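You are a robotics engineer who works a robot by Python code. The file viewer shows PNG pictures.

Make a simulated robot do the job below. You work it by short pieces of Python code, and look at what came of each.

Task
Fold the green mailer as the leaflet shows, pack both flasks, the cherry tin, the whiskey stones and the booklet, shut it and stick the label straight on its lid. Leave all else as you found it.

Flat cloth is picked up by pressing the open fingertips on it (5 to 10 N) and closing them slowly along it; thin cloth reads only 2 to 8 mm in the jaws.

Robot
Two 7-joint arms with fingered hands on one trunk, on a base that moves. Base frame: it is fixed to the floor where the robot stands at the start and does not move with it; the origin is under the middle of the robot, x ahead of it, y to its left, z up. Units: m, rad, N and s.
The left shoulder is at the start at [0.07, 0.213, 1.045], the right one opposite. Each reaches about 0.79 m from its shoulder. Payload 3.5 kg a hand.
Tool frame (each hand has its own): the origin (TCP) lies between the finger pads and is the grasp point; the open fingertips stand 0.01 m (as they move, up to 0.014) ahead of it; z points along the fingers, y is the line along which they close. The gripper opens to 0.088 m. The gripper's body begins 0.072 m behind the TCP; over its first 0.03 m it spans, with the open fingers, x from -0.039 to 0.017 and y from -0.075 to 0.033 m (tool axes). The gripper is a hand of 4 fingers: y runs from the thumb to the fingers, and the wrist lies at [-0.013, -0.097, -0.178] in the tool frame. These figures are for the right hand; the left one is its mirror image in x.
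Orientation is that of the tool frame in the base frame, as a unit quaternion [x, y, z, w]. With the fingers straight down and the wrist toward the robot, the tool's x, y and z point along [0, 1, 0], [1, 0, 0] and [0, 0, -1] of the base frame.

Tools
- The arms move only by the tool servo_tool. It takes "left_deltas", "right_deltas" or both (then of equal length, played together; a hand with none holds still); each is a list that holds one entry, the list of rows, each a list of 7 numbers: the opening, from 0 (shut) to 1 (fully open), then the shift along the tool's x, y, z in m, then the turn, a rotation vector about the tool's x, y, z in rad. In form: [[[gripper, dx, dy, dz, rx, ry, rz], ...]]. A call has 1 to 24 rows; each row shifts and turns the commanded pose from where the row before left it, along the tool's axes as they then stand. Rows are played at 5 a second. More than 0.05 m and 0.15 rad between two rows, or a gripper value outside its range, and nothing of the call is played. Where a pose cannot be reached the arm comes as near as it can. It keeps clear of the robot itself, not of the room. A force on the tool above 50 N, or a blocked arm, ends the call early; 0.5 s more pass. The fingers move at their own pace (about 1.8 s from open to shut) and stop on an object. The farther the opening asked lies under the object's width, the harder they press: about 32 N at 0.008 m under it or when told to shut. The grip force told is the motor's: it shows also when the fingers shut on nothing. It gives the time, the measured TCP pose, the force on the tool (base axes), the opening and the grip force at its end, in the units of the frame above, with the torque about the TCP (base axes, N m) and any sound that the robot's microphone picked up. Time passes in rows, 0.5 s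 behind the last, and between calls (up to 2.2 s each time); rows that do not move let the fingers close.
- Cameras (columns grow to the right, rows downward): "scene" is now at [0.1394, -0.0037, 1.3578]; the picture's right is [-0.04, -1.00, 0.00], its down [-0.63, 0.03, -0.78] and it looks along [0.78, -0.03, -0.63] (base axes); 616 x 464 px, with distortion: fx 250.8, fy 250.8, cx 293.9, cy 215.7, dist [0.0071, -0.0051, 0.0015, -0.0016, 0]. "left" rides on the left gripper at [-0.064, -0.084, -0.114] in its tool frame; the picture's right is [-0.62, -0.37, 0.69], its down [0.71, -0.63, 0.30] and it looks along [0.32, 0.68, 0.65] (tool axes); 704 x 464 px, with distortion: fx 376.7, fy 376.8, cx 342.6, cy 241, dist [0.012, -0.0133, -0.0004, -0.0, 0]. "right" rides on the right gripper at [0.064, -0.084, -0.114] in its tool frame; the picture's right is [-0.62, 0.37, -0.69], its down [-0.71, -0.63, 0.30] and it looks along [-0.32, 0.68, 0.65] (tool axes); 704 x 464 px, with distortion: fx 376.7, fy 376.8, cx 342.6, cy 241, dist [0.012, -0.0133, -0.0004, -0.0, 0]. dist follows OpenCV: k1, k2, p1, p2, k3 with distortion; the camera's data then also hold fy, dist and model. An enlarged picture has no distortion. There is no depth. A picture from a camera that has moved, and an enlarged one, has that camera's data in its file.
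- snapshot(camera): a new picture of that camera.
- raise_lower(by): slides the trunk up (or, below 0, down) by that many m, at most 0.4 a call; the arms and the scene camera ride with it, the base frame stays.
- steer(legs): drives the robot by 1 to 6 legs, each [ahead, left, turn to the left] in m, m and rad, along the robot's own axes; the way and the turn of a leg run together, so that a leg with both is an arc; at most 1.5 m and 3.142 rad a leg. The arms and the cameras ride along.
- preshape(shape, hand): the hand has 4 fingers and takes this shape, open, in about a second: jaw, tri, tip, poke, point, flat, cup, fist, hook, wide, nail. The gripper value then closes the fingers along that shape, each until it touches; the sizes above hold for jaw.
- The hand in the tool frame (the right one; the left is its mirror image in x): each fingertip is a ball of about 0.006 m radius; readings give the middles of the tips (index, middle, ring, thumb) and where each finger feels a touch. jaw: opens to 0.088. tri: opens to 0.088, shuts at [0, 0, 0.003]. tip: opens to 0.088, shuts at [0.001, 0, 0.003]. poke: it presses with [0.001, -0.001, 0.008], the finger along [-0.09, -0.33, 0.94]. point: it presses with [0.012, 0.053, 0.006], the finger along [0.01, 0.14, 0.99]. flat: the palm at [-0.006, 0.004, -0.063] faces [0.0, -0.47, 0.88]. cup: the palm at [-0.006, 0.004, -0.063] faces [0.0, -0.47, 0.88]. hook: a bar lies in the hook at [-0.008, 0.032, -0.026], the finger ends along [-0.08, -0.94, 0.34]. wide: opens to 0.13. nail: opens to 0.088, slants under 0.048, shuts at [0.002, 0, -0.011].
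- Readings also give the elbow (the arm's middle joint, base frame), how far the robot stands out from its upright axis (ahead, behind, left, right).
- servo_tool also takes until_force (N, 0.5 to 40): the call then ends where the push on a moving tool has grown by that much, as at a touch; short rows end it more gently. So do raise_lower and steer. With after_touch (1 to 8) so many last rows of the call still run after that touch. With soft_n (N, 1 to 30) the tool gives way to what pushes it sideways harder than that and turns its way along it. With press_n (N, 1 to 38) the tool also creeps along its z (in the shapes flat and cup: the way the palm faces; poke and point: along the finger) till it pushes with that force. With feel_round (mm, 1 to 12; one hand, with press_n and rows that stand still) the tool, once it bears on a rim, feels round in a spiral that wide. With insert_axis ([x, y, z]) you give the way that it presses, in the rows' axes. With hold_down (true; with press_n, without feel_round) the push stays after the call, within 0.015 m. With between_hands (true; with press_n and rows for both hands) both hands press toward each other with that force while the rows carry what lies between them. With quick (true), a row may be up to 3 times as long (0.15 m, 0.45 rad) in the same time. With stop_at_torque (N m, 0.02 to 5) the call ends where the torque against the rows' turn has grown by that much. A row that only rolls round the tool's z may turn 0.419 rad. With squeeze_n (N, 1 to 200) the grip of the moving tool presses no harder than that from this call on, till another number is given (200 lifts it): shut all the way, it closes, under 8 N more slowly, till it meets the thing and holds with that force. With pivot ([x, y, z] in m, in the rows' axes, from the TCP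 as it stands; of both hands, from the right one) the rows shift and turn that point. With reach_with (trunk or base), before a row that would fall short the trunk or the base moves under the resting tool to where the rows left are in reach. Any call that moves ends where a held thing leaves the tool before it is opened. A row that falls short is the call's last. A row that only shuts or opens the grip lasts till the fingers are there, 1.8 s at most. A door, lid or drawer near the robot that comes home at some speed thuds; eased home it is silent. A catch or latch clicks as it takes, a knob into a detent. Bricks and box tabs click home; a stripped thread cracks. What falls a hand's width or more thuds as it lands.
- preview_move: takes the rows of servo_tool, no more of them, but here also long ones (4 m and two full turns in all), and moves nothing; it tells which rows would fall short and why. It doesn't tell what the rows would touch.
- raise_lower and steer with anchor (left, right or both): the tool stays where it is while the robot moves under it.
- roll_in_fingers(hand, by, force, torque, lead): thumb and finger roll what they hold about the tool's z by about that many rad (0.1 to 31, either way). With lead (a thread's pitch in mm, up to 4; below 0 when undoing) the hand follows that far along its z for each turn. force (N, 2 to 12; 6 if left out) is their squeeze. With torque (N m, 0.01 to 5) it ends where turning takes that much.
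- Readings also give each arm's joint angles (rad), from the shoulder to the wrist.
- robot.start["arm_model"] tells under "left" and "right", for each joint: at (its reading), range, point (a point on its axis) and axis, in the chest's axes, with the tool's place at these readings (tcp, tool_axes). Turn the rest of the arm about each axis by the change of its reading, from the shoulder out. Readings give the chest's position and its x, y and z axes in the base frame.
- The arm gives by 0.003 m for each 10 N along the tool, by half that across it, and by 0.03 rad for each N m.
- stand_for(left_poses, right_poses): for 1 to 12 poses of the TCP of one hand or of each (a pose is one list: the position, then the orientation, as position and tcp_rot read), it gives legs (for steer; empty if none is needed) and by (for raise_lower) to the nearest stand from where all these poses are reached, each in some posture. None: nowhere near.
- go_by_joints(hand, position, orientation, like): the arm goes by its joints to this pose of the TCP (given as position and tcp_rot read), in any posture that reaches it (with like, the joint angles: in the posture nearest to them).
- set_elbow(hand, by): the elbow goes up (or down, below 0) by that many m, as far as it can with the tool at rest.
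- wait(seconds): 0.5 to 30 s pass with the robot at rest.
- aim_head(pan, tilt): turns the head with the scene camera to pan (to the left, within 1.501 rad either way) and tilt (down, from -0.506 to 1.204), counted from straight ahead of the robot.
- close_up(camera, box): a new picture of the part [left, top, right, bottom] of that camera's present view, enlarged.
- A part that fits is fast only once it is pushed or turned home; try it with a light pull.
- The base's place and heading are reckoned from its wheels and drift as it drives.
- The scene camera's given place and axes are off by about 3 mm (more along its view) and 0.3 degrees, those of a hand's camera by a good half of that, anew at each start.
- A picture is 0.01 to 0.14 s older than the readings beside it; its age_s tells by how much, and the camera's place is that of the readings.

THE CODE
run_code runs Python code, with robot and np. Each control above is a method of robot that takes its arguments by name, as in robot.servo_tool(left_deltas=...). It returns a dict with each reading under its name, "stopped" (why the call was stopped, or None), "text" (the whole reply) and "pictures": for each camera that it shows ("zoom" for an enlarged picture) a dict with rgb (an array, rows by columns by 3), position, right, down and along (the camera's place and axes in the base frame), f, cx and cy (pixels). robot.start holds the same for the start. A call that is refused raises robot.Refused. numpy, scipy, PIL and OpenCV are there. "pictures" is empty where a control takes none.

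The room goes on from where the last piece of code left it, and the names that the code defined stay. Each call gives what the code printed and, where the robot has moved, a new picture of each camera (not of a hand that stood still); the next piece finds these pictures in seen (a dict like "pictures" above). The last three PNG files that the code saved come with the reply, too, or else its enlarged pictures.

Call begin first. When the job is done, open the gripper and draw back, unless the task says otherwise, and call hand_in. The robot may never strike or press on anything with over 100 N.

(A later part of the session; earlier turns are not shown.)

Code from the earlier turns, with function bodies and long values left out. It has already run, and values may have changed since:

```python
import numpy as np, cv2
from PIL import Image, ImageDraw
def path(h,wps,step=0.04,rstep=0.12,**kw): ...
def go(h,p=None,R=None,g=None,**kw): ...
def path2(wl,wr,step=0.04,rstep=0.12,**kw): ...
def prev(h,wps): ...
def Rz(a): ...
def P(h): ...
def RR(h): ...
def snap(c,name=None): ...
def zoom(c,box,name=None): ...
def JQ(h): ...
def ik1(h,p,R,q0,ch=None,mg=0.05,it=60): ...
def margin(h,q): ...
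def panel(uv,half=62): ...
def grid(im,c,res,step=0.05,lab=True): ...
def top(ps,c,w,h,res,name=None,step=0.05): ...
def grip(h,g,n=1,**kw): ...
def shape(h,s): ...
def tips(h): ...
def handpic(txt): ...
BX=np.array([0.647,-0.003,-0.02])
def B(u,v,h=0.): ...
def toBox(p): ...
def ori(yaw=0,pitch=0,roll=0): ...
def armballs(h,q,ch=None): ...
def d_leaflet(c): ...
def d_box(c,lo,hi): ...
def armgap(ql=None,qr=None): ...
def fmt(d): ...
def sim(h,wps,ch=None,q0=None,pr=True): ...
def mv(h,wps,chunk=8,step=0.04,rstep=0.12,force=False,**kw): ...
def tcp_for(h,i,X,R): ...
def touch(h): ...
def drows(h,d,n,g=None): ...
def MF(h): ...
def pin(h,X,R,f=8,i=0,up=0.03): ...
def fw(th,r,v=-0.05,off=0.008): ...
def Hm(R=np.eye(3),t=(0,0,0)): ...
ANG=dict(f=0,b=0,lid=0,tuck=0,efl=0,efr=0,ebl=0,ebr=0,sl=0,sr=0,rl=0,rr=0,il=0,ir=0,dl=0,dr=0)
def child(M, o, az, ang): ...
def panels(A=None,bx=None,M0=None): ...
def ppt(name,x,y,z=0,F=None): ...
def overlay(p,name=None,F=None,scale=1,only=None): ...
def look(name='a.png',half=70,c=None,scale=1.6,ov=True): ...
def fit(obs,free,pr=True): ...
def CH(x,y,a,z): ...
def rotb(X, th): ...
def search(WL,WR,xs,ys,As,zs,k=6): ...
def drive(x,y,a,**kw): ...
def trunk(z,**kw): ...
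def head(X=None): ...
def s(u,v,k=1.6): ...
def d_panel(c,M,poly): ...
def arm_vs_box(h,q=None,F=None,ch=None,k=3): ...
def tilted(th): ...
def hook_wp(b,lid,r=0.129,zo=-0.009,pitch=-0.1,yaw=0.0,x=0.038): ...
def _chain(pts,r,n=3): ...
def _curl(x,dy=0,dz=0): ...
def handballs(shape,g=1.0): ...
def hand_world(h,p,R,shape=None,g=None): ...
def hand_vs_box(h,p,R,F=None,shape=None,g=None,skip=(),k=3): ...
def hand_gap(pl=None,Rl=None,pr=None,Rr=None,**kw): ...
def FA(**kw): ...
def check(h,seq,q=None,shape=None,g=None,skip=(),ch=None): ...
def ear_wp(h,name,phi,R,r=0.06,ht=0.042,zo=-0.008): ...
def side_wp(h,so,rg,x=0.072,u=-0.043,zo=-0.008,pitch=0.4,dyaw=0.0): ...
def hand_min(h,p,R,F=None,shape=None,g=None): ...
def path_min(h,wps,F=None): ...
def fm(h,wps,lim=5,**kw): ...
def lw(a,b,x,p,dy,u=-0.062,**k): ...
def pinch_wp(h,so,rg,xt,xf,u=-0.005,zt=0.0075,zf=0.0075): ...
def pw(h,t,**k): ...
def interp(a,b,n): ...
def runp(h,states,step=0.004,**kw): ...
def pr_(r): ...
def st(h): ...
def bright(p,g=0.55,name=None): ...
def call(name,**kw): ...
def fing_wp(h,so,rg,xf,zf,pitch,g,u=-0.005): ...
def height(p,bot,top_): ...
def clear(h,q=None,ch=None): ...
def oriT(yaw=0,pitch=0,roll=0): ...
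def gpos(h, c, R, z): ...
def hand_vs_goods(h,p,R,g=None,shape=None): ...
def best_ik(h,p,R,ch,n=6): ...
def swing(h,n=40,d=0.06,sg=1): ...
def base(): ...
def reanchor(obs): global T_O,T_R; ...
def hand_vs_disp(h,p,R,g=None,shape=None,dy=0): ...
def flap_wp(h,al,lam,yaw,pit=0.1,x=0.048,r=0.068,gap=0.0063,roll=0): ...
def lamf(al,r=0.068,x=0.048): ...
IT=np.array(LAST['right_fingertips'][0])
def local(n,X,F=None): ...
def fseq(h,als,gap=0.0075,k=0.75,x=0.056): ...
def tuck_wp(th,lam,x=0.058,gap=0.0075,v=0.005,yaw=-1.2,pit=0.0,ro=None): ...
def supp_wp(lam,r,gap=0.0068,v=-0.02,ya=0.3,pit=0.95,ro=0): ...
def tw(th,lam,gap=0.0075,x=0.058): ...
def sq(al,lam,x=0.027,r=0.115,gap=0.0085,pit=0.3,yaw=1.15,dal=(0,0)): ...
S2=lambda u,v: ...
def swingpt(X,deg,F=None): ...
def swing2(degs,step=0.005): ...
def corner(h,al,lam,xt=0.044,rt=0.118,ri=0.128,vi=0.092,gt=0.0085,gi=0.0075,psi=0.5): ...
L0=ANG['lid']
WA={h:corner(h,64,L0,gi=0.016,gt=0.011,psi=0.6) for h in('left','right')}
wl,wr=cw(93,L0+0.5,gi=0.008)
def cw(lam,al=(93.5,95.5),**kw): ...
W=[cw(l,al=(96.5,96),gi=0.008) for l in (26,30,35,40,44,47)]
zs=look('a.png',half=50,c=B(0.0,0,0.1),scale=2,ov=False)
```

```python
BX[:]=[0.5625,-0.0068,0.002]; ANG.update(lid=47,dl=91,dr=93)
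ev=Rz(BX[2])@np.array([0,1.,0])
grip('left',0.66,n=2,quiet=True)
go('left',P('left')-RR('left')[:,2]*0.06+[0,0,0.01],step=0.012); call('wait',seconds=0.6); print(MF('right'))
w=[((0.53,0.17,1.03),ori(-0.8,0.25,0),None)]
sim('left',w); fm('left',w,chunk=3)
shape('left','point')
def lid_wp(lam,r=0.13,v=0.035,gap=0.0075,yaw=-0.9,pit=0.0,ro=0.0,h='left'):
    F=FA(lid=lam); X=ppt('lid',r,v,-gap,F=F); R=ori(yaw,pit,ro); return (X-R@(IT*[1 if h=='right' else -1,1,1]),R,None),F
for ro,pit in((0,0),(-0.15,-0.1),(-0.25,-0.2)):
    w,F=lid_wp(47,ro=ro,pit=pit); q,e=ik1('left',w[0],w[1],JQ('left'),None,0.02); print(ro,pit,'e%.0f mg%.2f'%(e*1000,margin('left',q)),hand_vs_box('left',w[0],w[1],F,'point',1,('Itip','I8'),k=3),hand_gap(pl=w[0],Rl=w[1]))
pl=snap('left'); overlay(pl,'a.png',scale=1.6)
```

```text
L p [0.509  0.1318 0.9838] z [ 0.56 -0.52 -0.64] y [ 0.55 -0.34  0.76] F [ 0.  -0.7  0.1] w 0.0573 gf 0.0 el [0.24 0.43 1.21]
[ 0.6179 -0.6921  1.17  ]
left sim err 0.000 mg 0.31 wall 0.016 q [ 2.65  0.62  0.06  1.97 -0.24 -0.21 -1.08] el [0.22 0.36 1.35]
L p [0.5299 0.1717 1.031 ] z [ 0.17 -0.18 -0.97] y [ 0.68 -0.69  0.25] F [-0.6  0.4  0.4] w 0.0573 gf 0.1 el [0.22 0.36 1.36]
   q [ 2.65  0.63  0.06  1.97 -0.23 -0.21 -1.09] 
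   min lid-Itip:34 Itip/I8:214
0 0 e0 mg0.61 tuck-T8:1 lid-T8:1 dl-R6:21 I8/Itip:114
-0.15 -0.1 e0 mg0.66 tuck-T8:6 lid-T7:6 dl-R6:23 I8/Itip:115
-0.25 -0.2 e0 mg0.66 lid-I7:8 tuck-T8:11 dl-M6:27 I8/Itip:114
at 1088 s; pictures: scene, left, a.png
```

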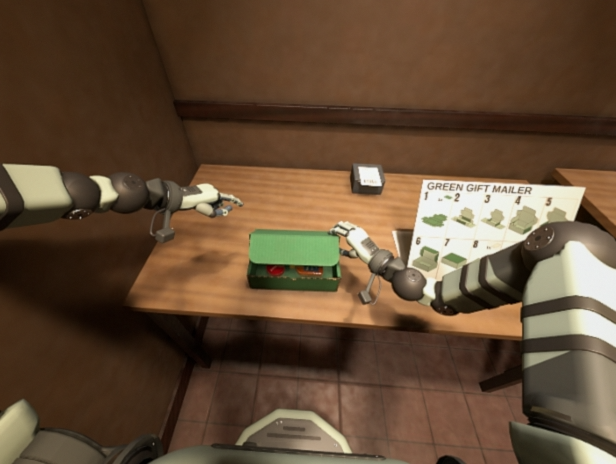

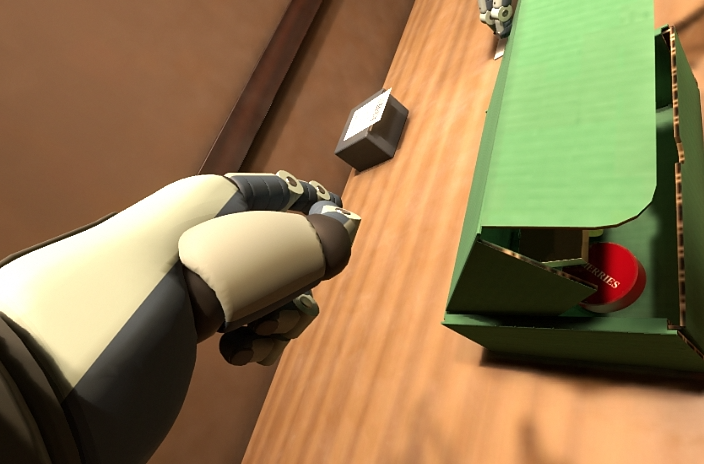

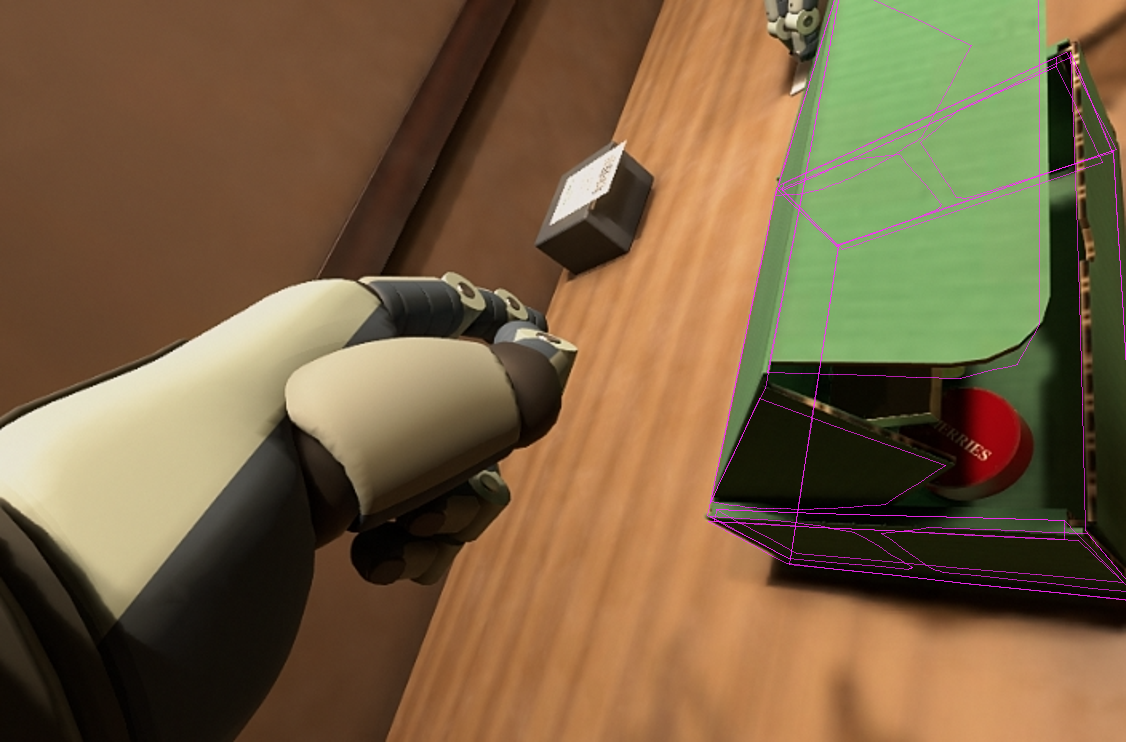

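```python
kw=dict(ro=-0.25,pit=-0.2,r=0.128,v=0.03)
w1,_=lid_wp(47,gap=0.03,**kw); w2,_=lid_wp(47.5,gap=0.0075,**kw)
fm('left',[(w1[0]+[0,0.03,0.04],w1[1],None),w1],chunk=3)
go('left',w2[0],w2[1],step=0.005); call('wait',seconds=0.6); print(MF('left'),MF('right'))
grip('right',0.66,n=3,quiet=True)
go('right',P('right')-RR('right')[:,2]*0.05+[0,0,0.015],step=0.012); call('wait',seconds=0.6); print(MF('left'),fmt(clear('right')))
fm('right',[((0.50,-0.20,1.0),ori(0.8,0.25,0),None)],chunk=3)
path('left',[lid_wp(l,**kw)[0] for l in (50,54,58)],step=0.005); call('wait',seconds=0.6); print(MF('left'),touch('left'))
ANG.update(lid=58)
pr=snap('right'); overlay(pr,'a.png',scale=1.6); zs=look('b.png',half=50,c=B(0.0,0,0.1),scale=1.6)
```

```text
L p [0.5534 0.0705 0.9785] z [-0.31  0.   -0.95] y [ 0.57 -0.8  -0.19] F [0.1 0.4 0.8] w 0.0001 gf 0.0 el [0.32 0.24 1.31]
   q [ 2.24  0.23  0.34  1.42 -0.12 -0.74 -0.73] 
   min lid-Itip:24 Itip/Itip:112
L p [0.5373 0.0713 0.9614] z [-0.31  0.   -0.95] y [ 0.57 -0.8  -0.19] F [-0.8 -0.4 -0.2] w 0.0001 gf 0.0 el [0.32 0.24 1.32]
[0.0235 0.2393 0.    ] [ 0.5827 -1.1275  0.78  ]
R p [ 0.5197 -0.1431  0.9829] z [ 0.54  0.54 -0.65] y [0.54 0.37 0.76] F [ 0.4  0.1 -1. ] w 0.0588 gf 0.0 el [ 0.3  -0.42  1.23]
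[ 0.5217 -0.0587  0.83  ] 
R p [ 0.499  -0.1998  0.9993] z [ 0.17  0.18 -0.97] y [0.67 0.7  0.25] F [0. 0. 0.] w 0.0589 gf 0.1 el [ 0.24 -0.35  1.38]
   q [ 2.58  0.35 -0.16  2.08 -0.61 -0.02 -1.03] 
   min lid-Itip:29 I6/Itip:149
L p [0.5203 0.0723 0.9443] z [-0.31  0.   -0.95] y [ 0.57 -0.8  -0.19] F [ 1.9 -0.2  1.3] w 0.0808 gf 0.0 el [0.32 0.24 1.32]
[2.1239 0.2417 1.55  ] [[-0.0124, 0.0517, 0.0038], None, None, None]
at 1103 s; pictures: scene, right, left, a.png, b.png
```

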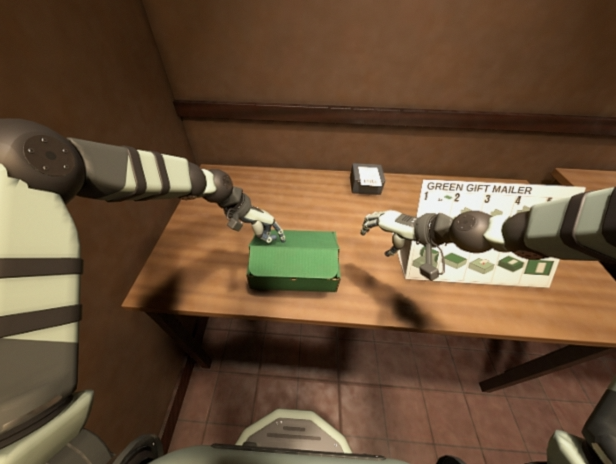

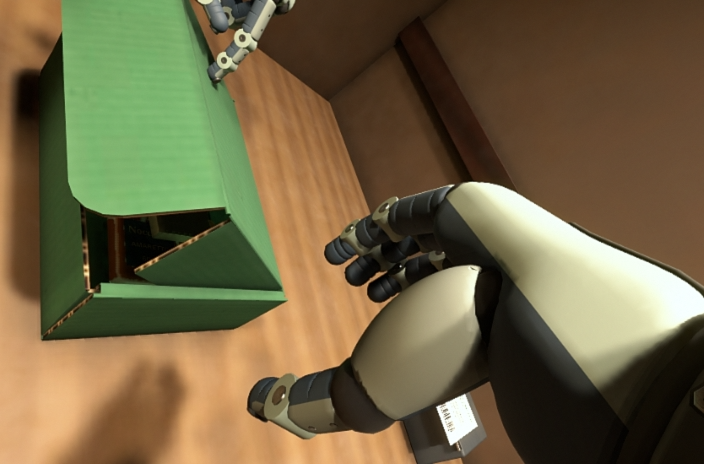

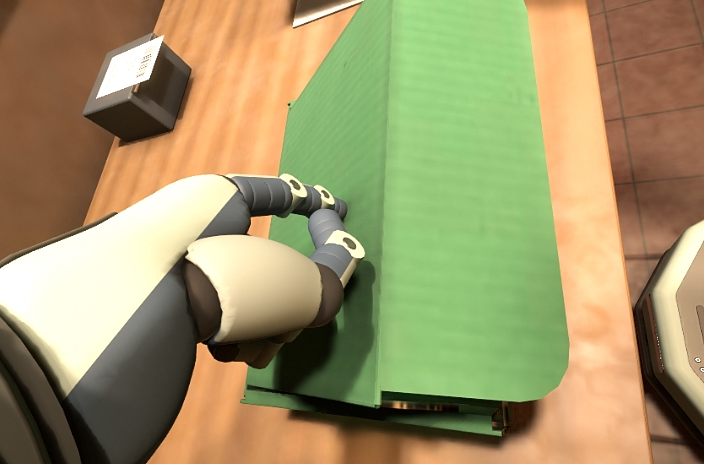

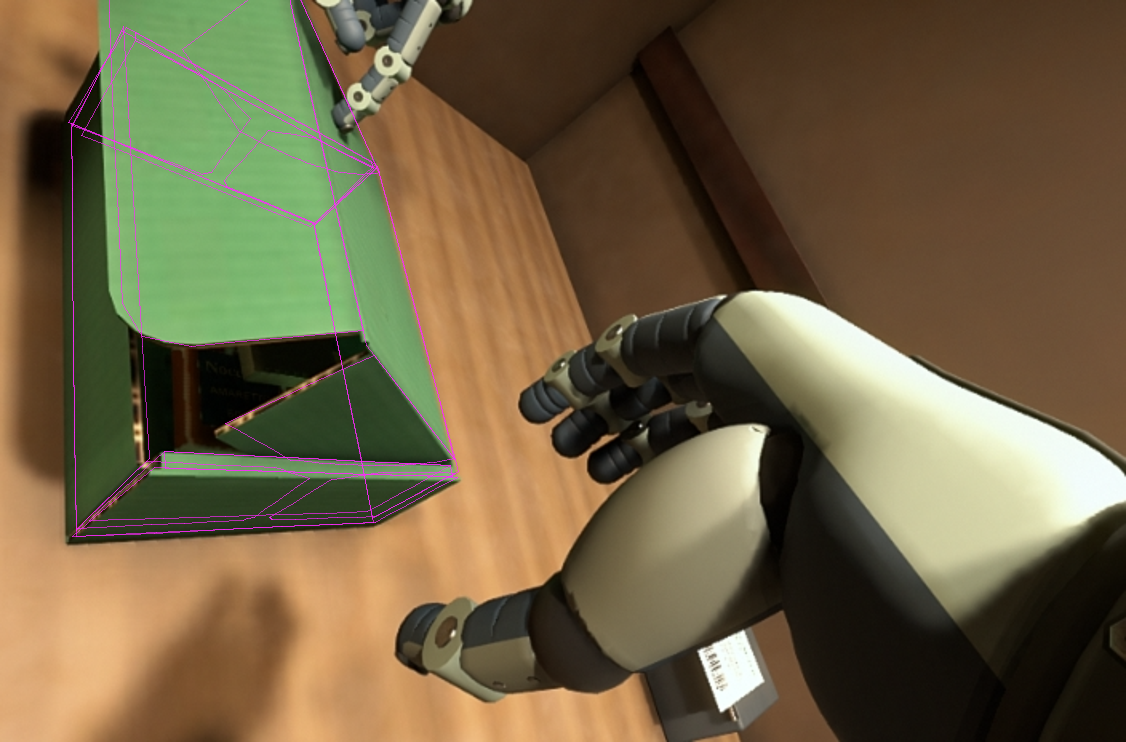

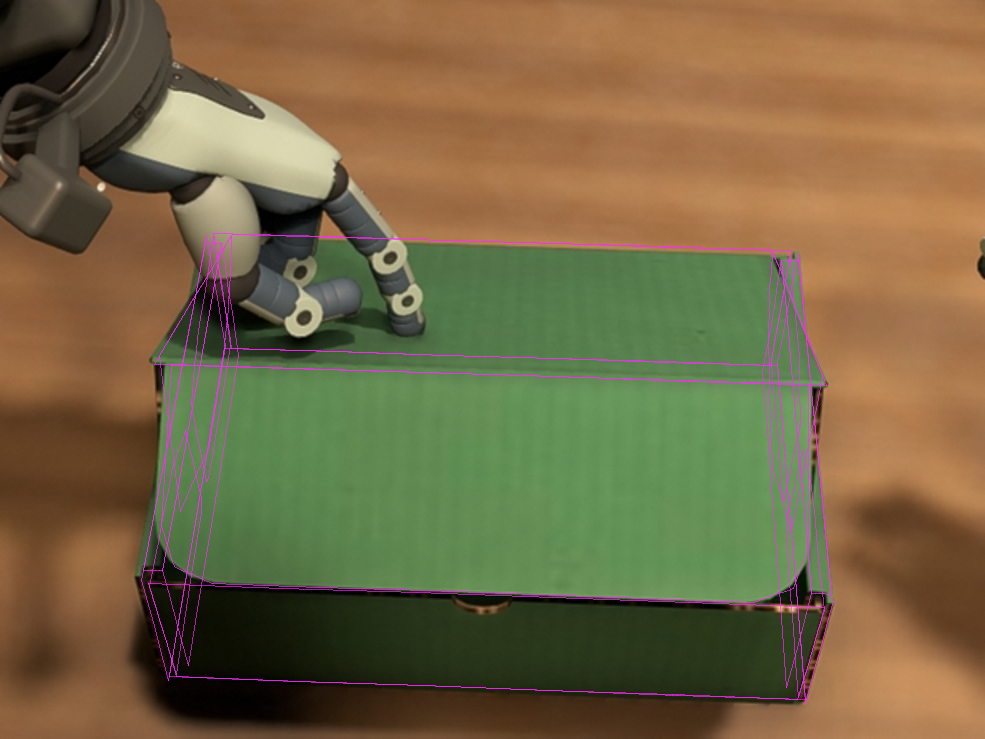

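```python
ANG.update(lid=58,tuck=64); BX[:]=[0.5615,-0.0068,0.002]
shape('right','point')
def tk(th,lam=58,x=0.054,v=-0.035,gap=0.0075,yaw=0.9,pit=0.25,ro=0.0):
    F=FA(lid=lam,tuck=th); X=ppt('tuck',x,v,-gap,F=F); R=ori(yaw,pit,ro); return (X-R@IT,R,None),F
for yaw,pit,ro in((0.9,0.25,0),(1.1,0.25,-0.15),(1.1,0.1,-0.2),(0.7,0.1,0),(1.3,0.2,-0.35)):
    for th in (64,104):
        w,F=tk(th,yaw=yaw,pit=pit,ro=ro); q,e=ik1('right',w[0],w[1],JQ('right'),None,0.02)
        print(yaw,pit,ro,th,'e%.0f mg%.2f'%(e*1000,margin('right',q)),q.round(1),hand_vs_box('right',w[0],w[1],F,'point',1,('Itip','I8'),k=2),hand_gap(pr=w[0],Rr=w[1]),'%.3f'%armgap(None,q),prev('right',[w])[:50].replace('\n',' '))
```

```text
0.9 0.25 0 64 e0 mg0.27 [ 2.3  0.2  0.1  2.2 -0.6  0.4 -1.2] tuck-I7:8 lid-R3:41 Itip/Itip:91 0.129 every row is in reach right fingertips at the last
0.9 0.25 0 104 e0 mg0.41 [ 2.2  0.2  0.1  2.1 -0.6  0.4 -1.1] tuck-I7:3 lid-R1:16 Itip/I8:79 0.121 every row is in reach right fingertips at the last
1.1 0.25 -0.15 64 e0 mg0.33 [ 2.3  0.2  0.1  2.2 -0.7  0.3 -1.4] tuck-I7:9 lid-R3:35 Itip/Itip:91 0.125 every row is in reach right fingertips at the last
1.1 0.25 -0.15 104 e0 mg0.47 [ 2.2  0.2  0.1  2.  -0.6  0.3 -1.4] tuck-R3:1 lid-R1:13 Itip/I8:79 0.117 every row is in reach right fingertips at the last
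1.1 0.1 -0.2 64 e0 mg0.31 [ 2.4  0.   0.1  2.2 -0.5  0.3 -1.2] tuck-I7:8 lid-R3:37 Itip/Itip:91 0.117 every row is in reach right fingertips at the last
1.1 0.1 -0.2 104 e0 mg0.44 [ 2.3  0.   0.1  2.1 -0.5  0.3 -1.2] tuck-I7:4 lid-R2:11 Itip/I6:78 0.107 every row is in reach right fingertips at the last
0.7 0.1 0 64 e0 mg0.21 [ 2.5 -0.1  0.2  2.3 -0.4  0.5 -0.6] tuck-I7:8 lid-I6:44 Itip/I8:91 0.123 every row is in reach right fingertips at the last
0.7 0.1 0 104 e0 mg0.34 [ 2.3 -0.   0.2  2.2 -0.3  0.5 -0.7] tuck-I7:3 lid-R1:21 Itip/I6:78 0.113 every row is in reach right fingertips at the last
1.3 0.2 -0.35 64 e0 mg0.36 [ 2.3  0.1  0.   2.2 -0.7  0.2 -1.6] tuck-I7:9 lid-R3:33 Itip/Itip:91 0.121 every row is in reach right fingertips at the last
1.3 0.2 -0.35 104 e0 mg0.50 [ 2.2  0.1  0.1  2.  -0.7  0.2 -1.6] tuck-R3:0 lid-R2:9 Itip/I8:80 0.112 every row is in reach right fingertips at the last
at 1104 s; pictures: scene, right, left
```

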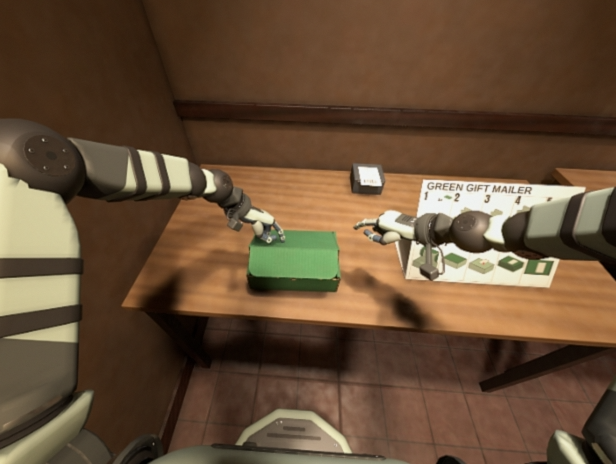

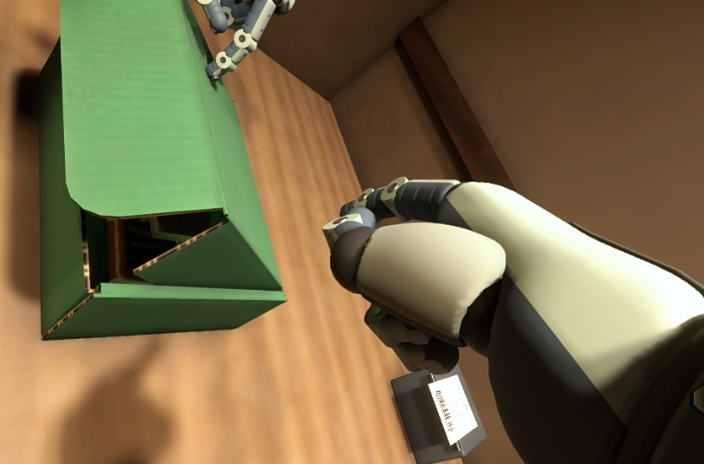

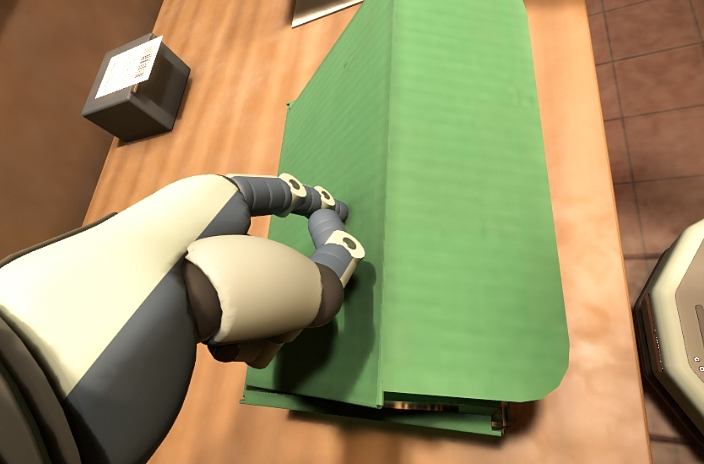

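```python
kt=dict(yaw=0.8,pit=0.25,v=-0.012)
w0,_=tk(64,gap=0.025,**kt)
fm('right',[(w0[0]+[0,-0.04,0.03],w0[1],None),w0],chunk=3); print(armgap())
path('right',[tk(th,**kt)[0] for th in (64,72,80,88,95)],step=0.005); call('wait',seconds=0.6); print(MF('left'),MF('right'),touch('right'))
ANG.update(tuck=95)
pr=snap('right'); overlay(pr,'a.png',scale=1.6,only=['lid','tuck','f']); pl=snap('left'); overlay(pl,'b.png',scale=1.6,only=['lid','tuck','f']); zs=look('c.png',half=45,c=B(-0.03,0,0.1),scale=1.6)
```

```text
R p [ 0.4272 -0.062   0.9292] z [ 0.17  0.18 -0.97] y [0.67 0.7  0.25] F [-0.3  0.1  0. ] w 0.0808 gf 0.0 el [ 0.3  -0.25  1.35]
   q [ 2.38  0.06  0.17  2.33 -0.52  0.57 -0.94] 
   min tuck-Itip:18 Itip/Itip:86
0.11703536757268782
R p [ 0.4493 -0.0628  0.8899] z [ 0.17  0.18 -0.97] y [0.67 0.7  0.25] F [-2.7 -1.1  1.9] w 0.0002 gf 0.1 el [ 0.32 -0.25  1.31]
[ 0.0059  0.1236 -0.12  ] [-2.52   -0.3007  1.3   ] [[0.0091, 0.0579, 0.0048], None, None, None]
at 1111 s; pictures: scene, right, left, a.png, b.png, c.png
```

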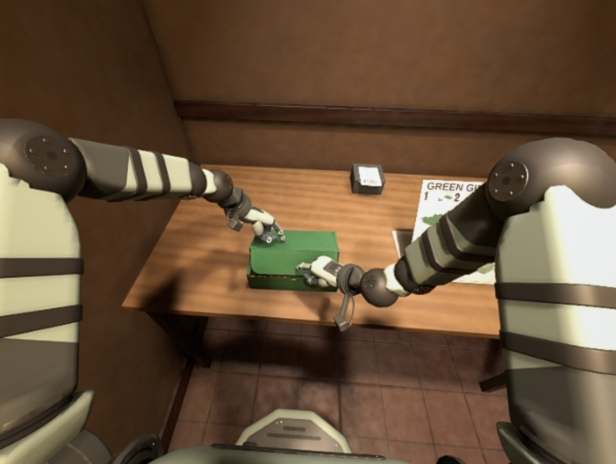

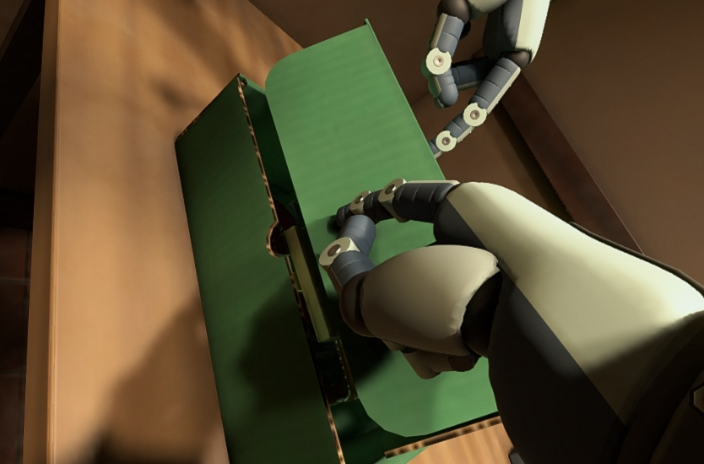

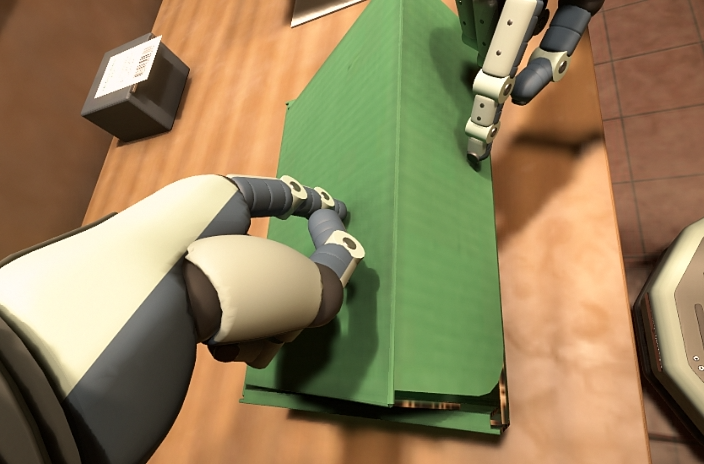

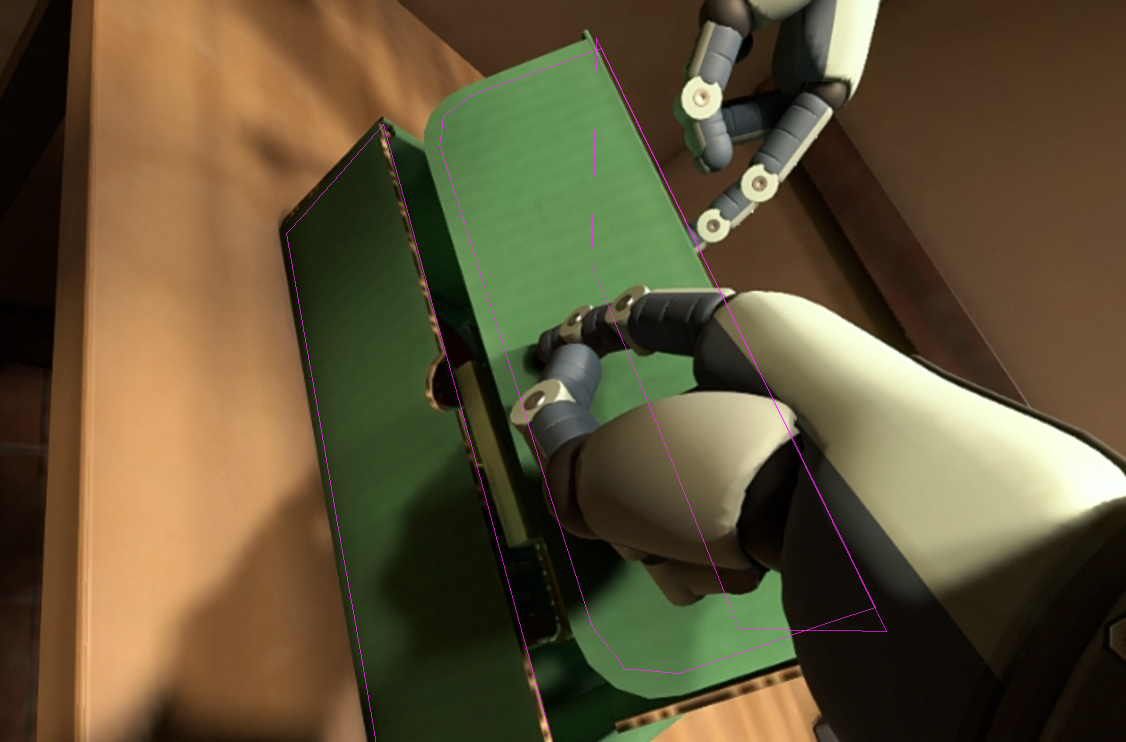

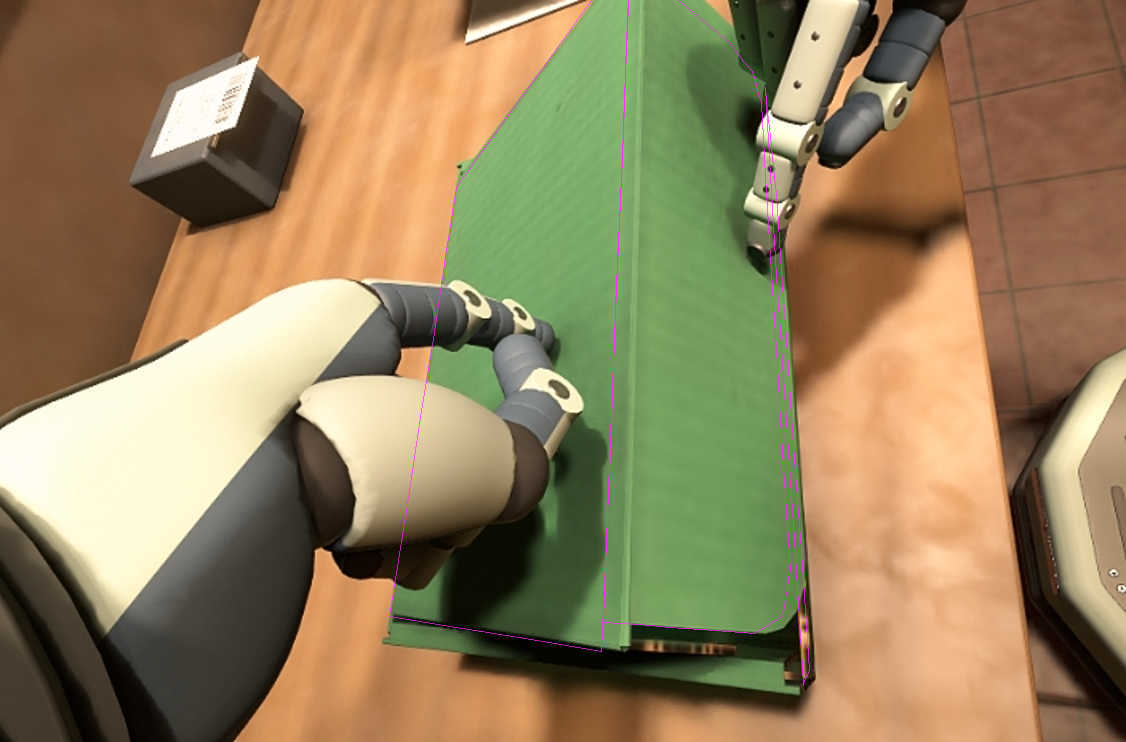

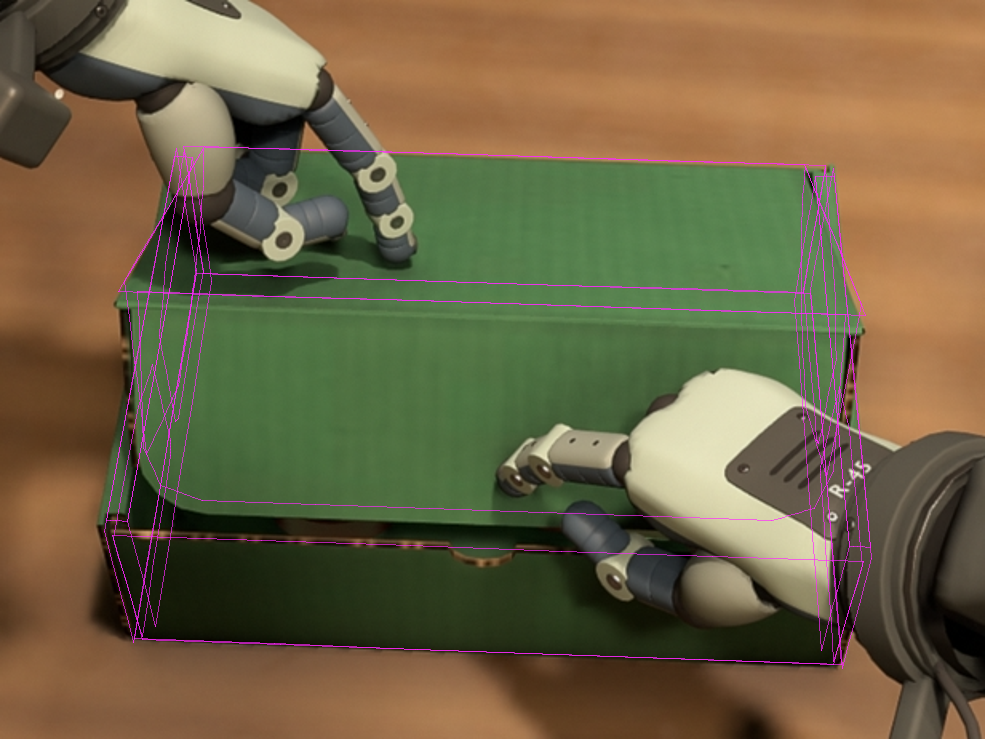

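```python
ANG.update(lid=60,tuck=92)
for th,lam in((92,60),(103,60),(105,60),(105,63),(104,66),(101,70)): print(th,lam,toBox(ppt('tuck',0.072,0,-0.0013,FA(lid=lam,tuck=th))),toBox(ppt('tuck',0.054,0,-0.0075,FA(lid=lam,tuck=th))))
print(toBox(ppt('f',0.0785,0,0.0013)),toBox(tips('right')[0]),local('tuck',tips('right')[0]))
path2([lid_wp(59,**kw)[0],lid_wp(59.5,**kw)[0]],[tk(th,lam=59.5,x=0.052,**kt)[0] for th in (100,105)],step=0.004); call('wait',seconds=0.6); print(MF('left'),MF('right'))
ANG.update(lid=60,tuck=103)
pr=snap('right'); overlay(pr,'a.png',scale=1.6,only=['lid','tuck','f']); zl=zoom('left',[330,250,630,448]); overlay(zl,'b.png',scale=1.6,only=['lid','tuck','f'])
```

```text
92 60 [-0.0896  0.      0.0975] [-0.0861  0.      0.1162]
103 60 [-0.0771  0.      0.0917] [-0.0773  0.      0.1107]
105 60 [-0.0747  0.      0.0909] [-0.0756 -0.      0.1099]
105 63 [-0.0753 -0.      0.0826] [-0.0771 -0.      0.1016]
104 66 [-0.0766  0.      0.0746] [-0.0791 -0.      0.0935]
101 70 [-0.0798  0.      0.0642] [-0.0826  0.      0.083 ]
[-0.0828  0.      0.077 ] [-0.0853 -0.0107  0.1196] [ 0.0507 -0.0107 -0.0085]
L p [0.5186 0.0712 0.9416] z [-0.32  0.01 -0.95] y [ 0.57 -0.8  -0.2 ] F [0.2 0.4 0.4] w 0.0001 gf 0.1 el [0.32 0.25 1.32]
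R p [ 0.4604 -0.0643  0.8839] z [ 0.17  0.18 -0.97] y [0.68 0.69 0.25] F [-3.2 -0.4  1.6] w 0.0 gf 0.0 el [ 0.33 -0.25  1.31]
[0.6628 0.1531 0.2   ] [-2.4279 -0.2516  0.87  ]
at 1113 s; pictures: scene, right, left, a.png, b.png
```

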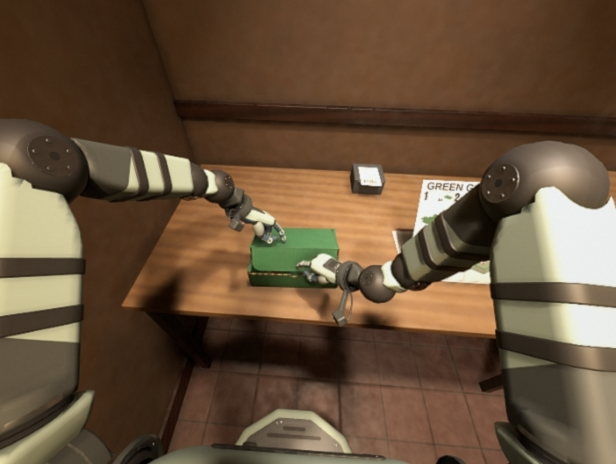

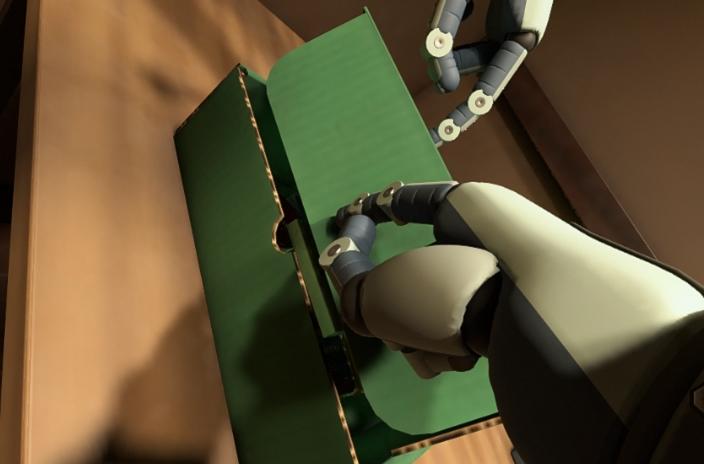

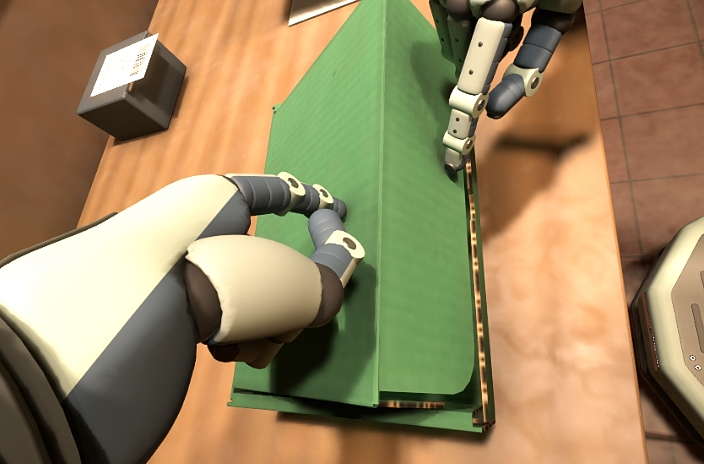

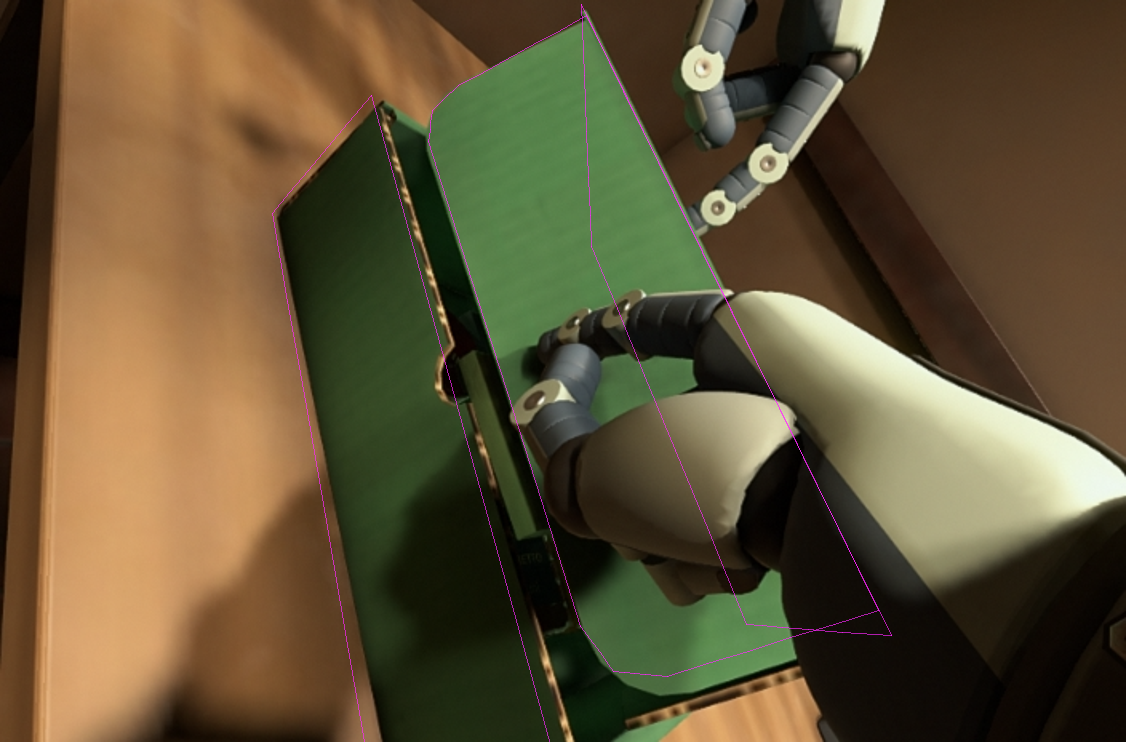

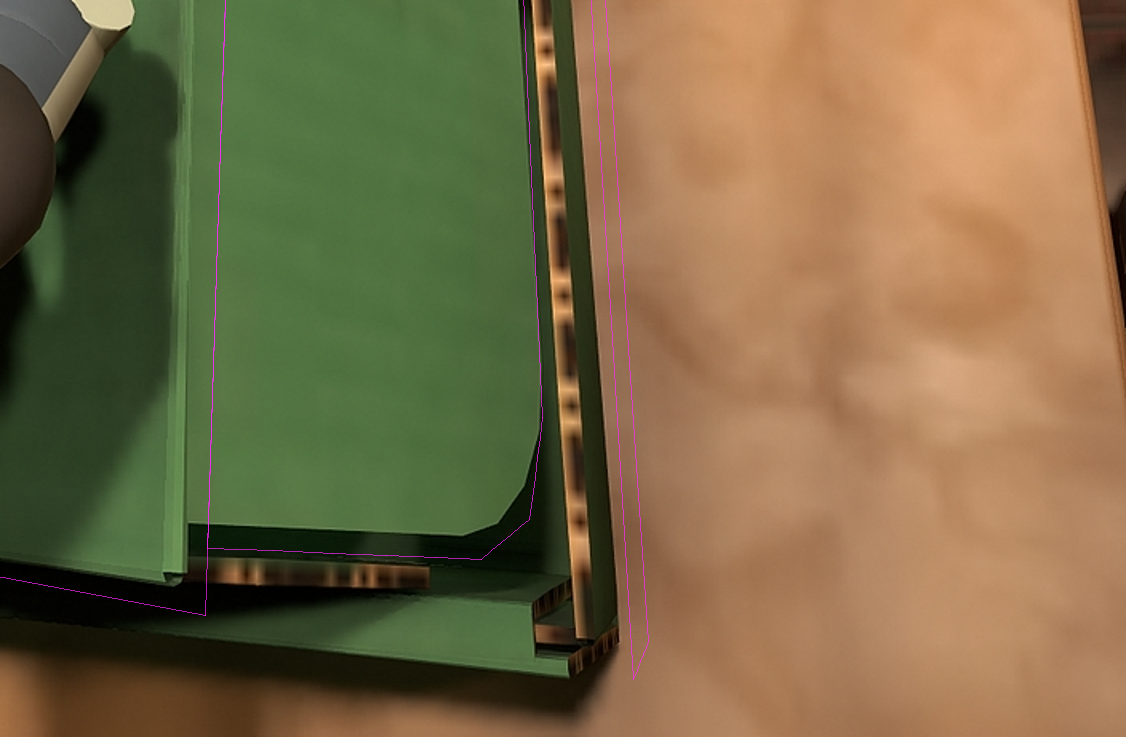

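```python
fit([(zl,s(584,636),'f',(.0785,-.122)),(zl,s(176,578),'lid',(.159,.114)),(pr,s(383,104),'f',(.0785,-.122)),(pr,s(584,10),'lid',(.159,.114)),(pr,s(440,392),'f',(.068,0)),(pr,s(273,214),'f',(0,-.122))],['x','y','yaw','lid'])
for th in (96,100): ANG['tuck']=th; print(th,local('tuck',tips('right')[0]),toBox(ppt('tuck',0.072,0,-0.0013)))
print(local('lid',tips('left')[0]))
ANG['tuck']=98
zs=look('c.png',half=45,c=B(-0.03,0,0.1),scale=1.6); overlay(zl,'b.png',scale=1.6,only=['lid','tuck','f'])
```

```text
BX [ 0.5684 -0.0072  0.0342] {'lid': np.float64(60.3)} res mm [3.3 0.9 1.8 1.8 2.  4. ]
96 [ 0.0522 -0.0099 -0.005 ] [-0.0853 -0.      0.0943]
100 [ 0.0518 -0.0099 -0.0086] [-0.0807 -0.      0.0923]
[ 0.1331  0.0307 -0.008 ]
at 1113 s; pictures: c.png, b.png
```

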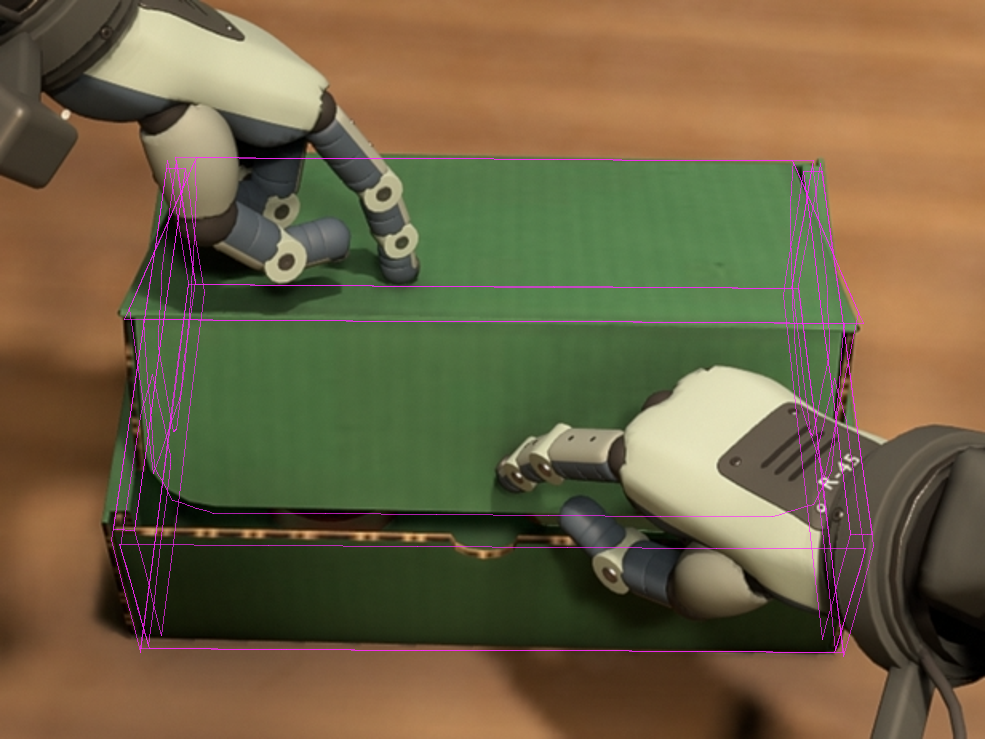

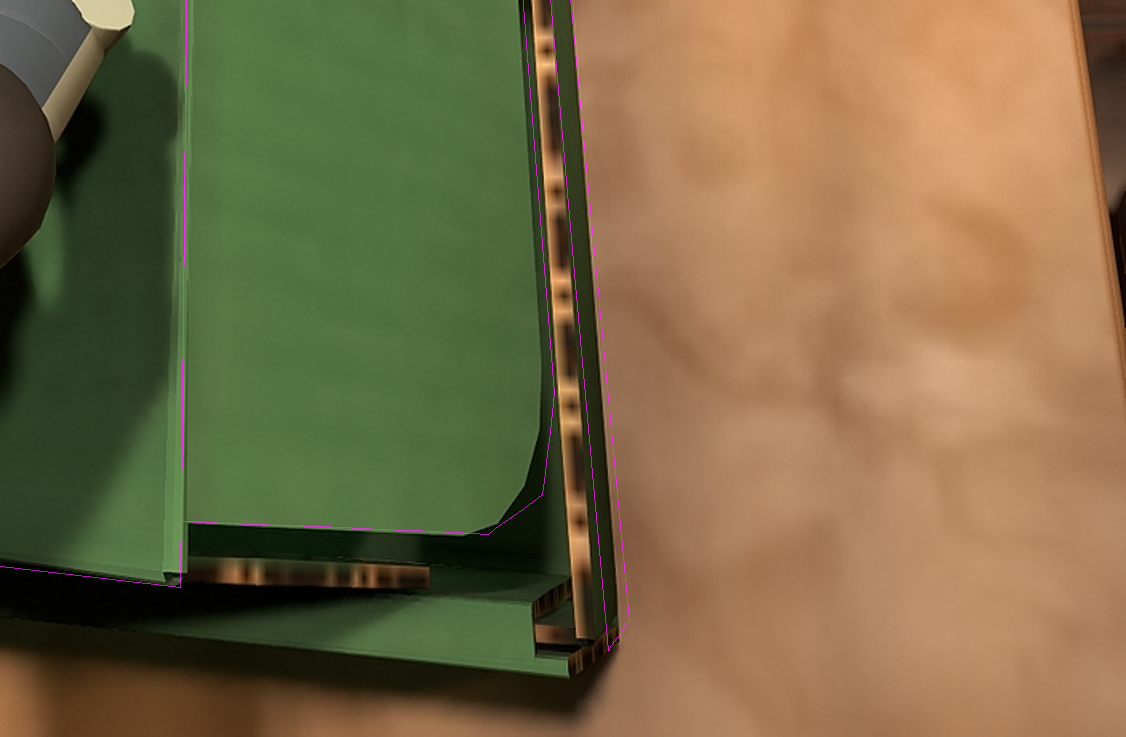

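```python
BX[:]=[0.5695,-0.0055,0.008]; ANG.update(lid=60.5,tuck=100)
def dswing(h,deg): X=tips(h)[0]; return swingpt(X,deg)-X
path2([(P('left')+dswing('left',4),None,None)],[(P('right')+dswing('right',3.3)+[0.0035,0,0],None,None)],step=0.002); call('wait',seconds=0.6); print(MF('left'),MF('right'))
ANG.update(lid=64,tuck=103)
pr=snap('right'); zl=zoom('left',[330,150,630,448]); Image.fromarray(zl['rgb']).resize((zl['rgb'].shape[1]*3//2,zl['rgb'].shape[0]*3//2),Image.BICUBIC).save('b.png')
```

```text
L p [0.5137 0.0709 0.9345] z [-0.32  0.   -0.95] y [ 0.57 -0.8  -0.19] F [ 2.8 -0.1  2.2] w 0.0 gf 0.1 el [0.32 0.24 1.32]
R p [ 0.4608 -0.0633  0.874 ] z [ 0.17  0.18 -0.97] y [0.68 0.7  0.24] F [-2.6 -0.8  0.5] w 0.0805 gf 0.0 el [ 0.33 -0.25  1.3 ]
[ 1.2101 -0.186   1.83  ] [-3.534  -0.0244 -0.21  ]
at 1115 s; pictures: scene, right, left, b.png
```

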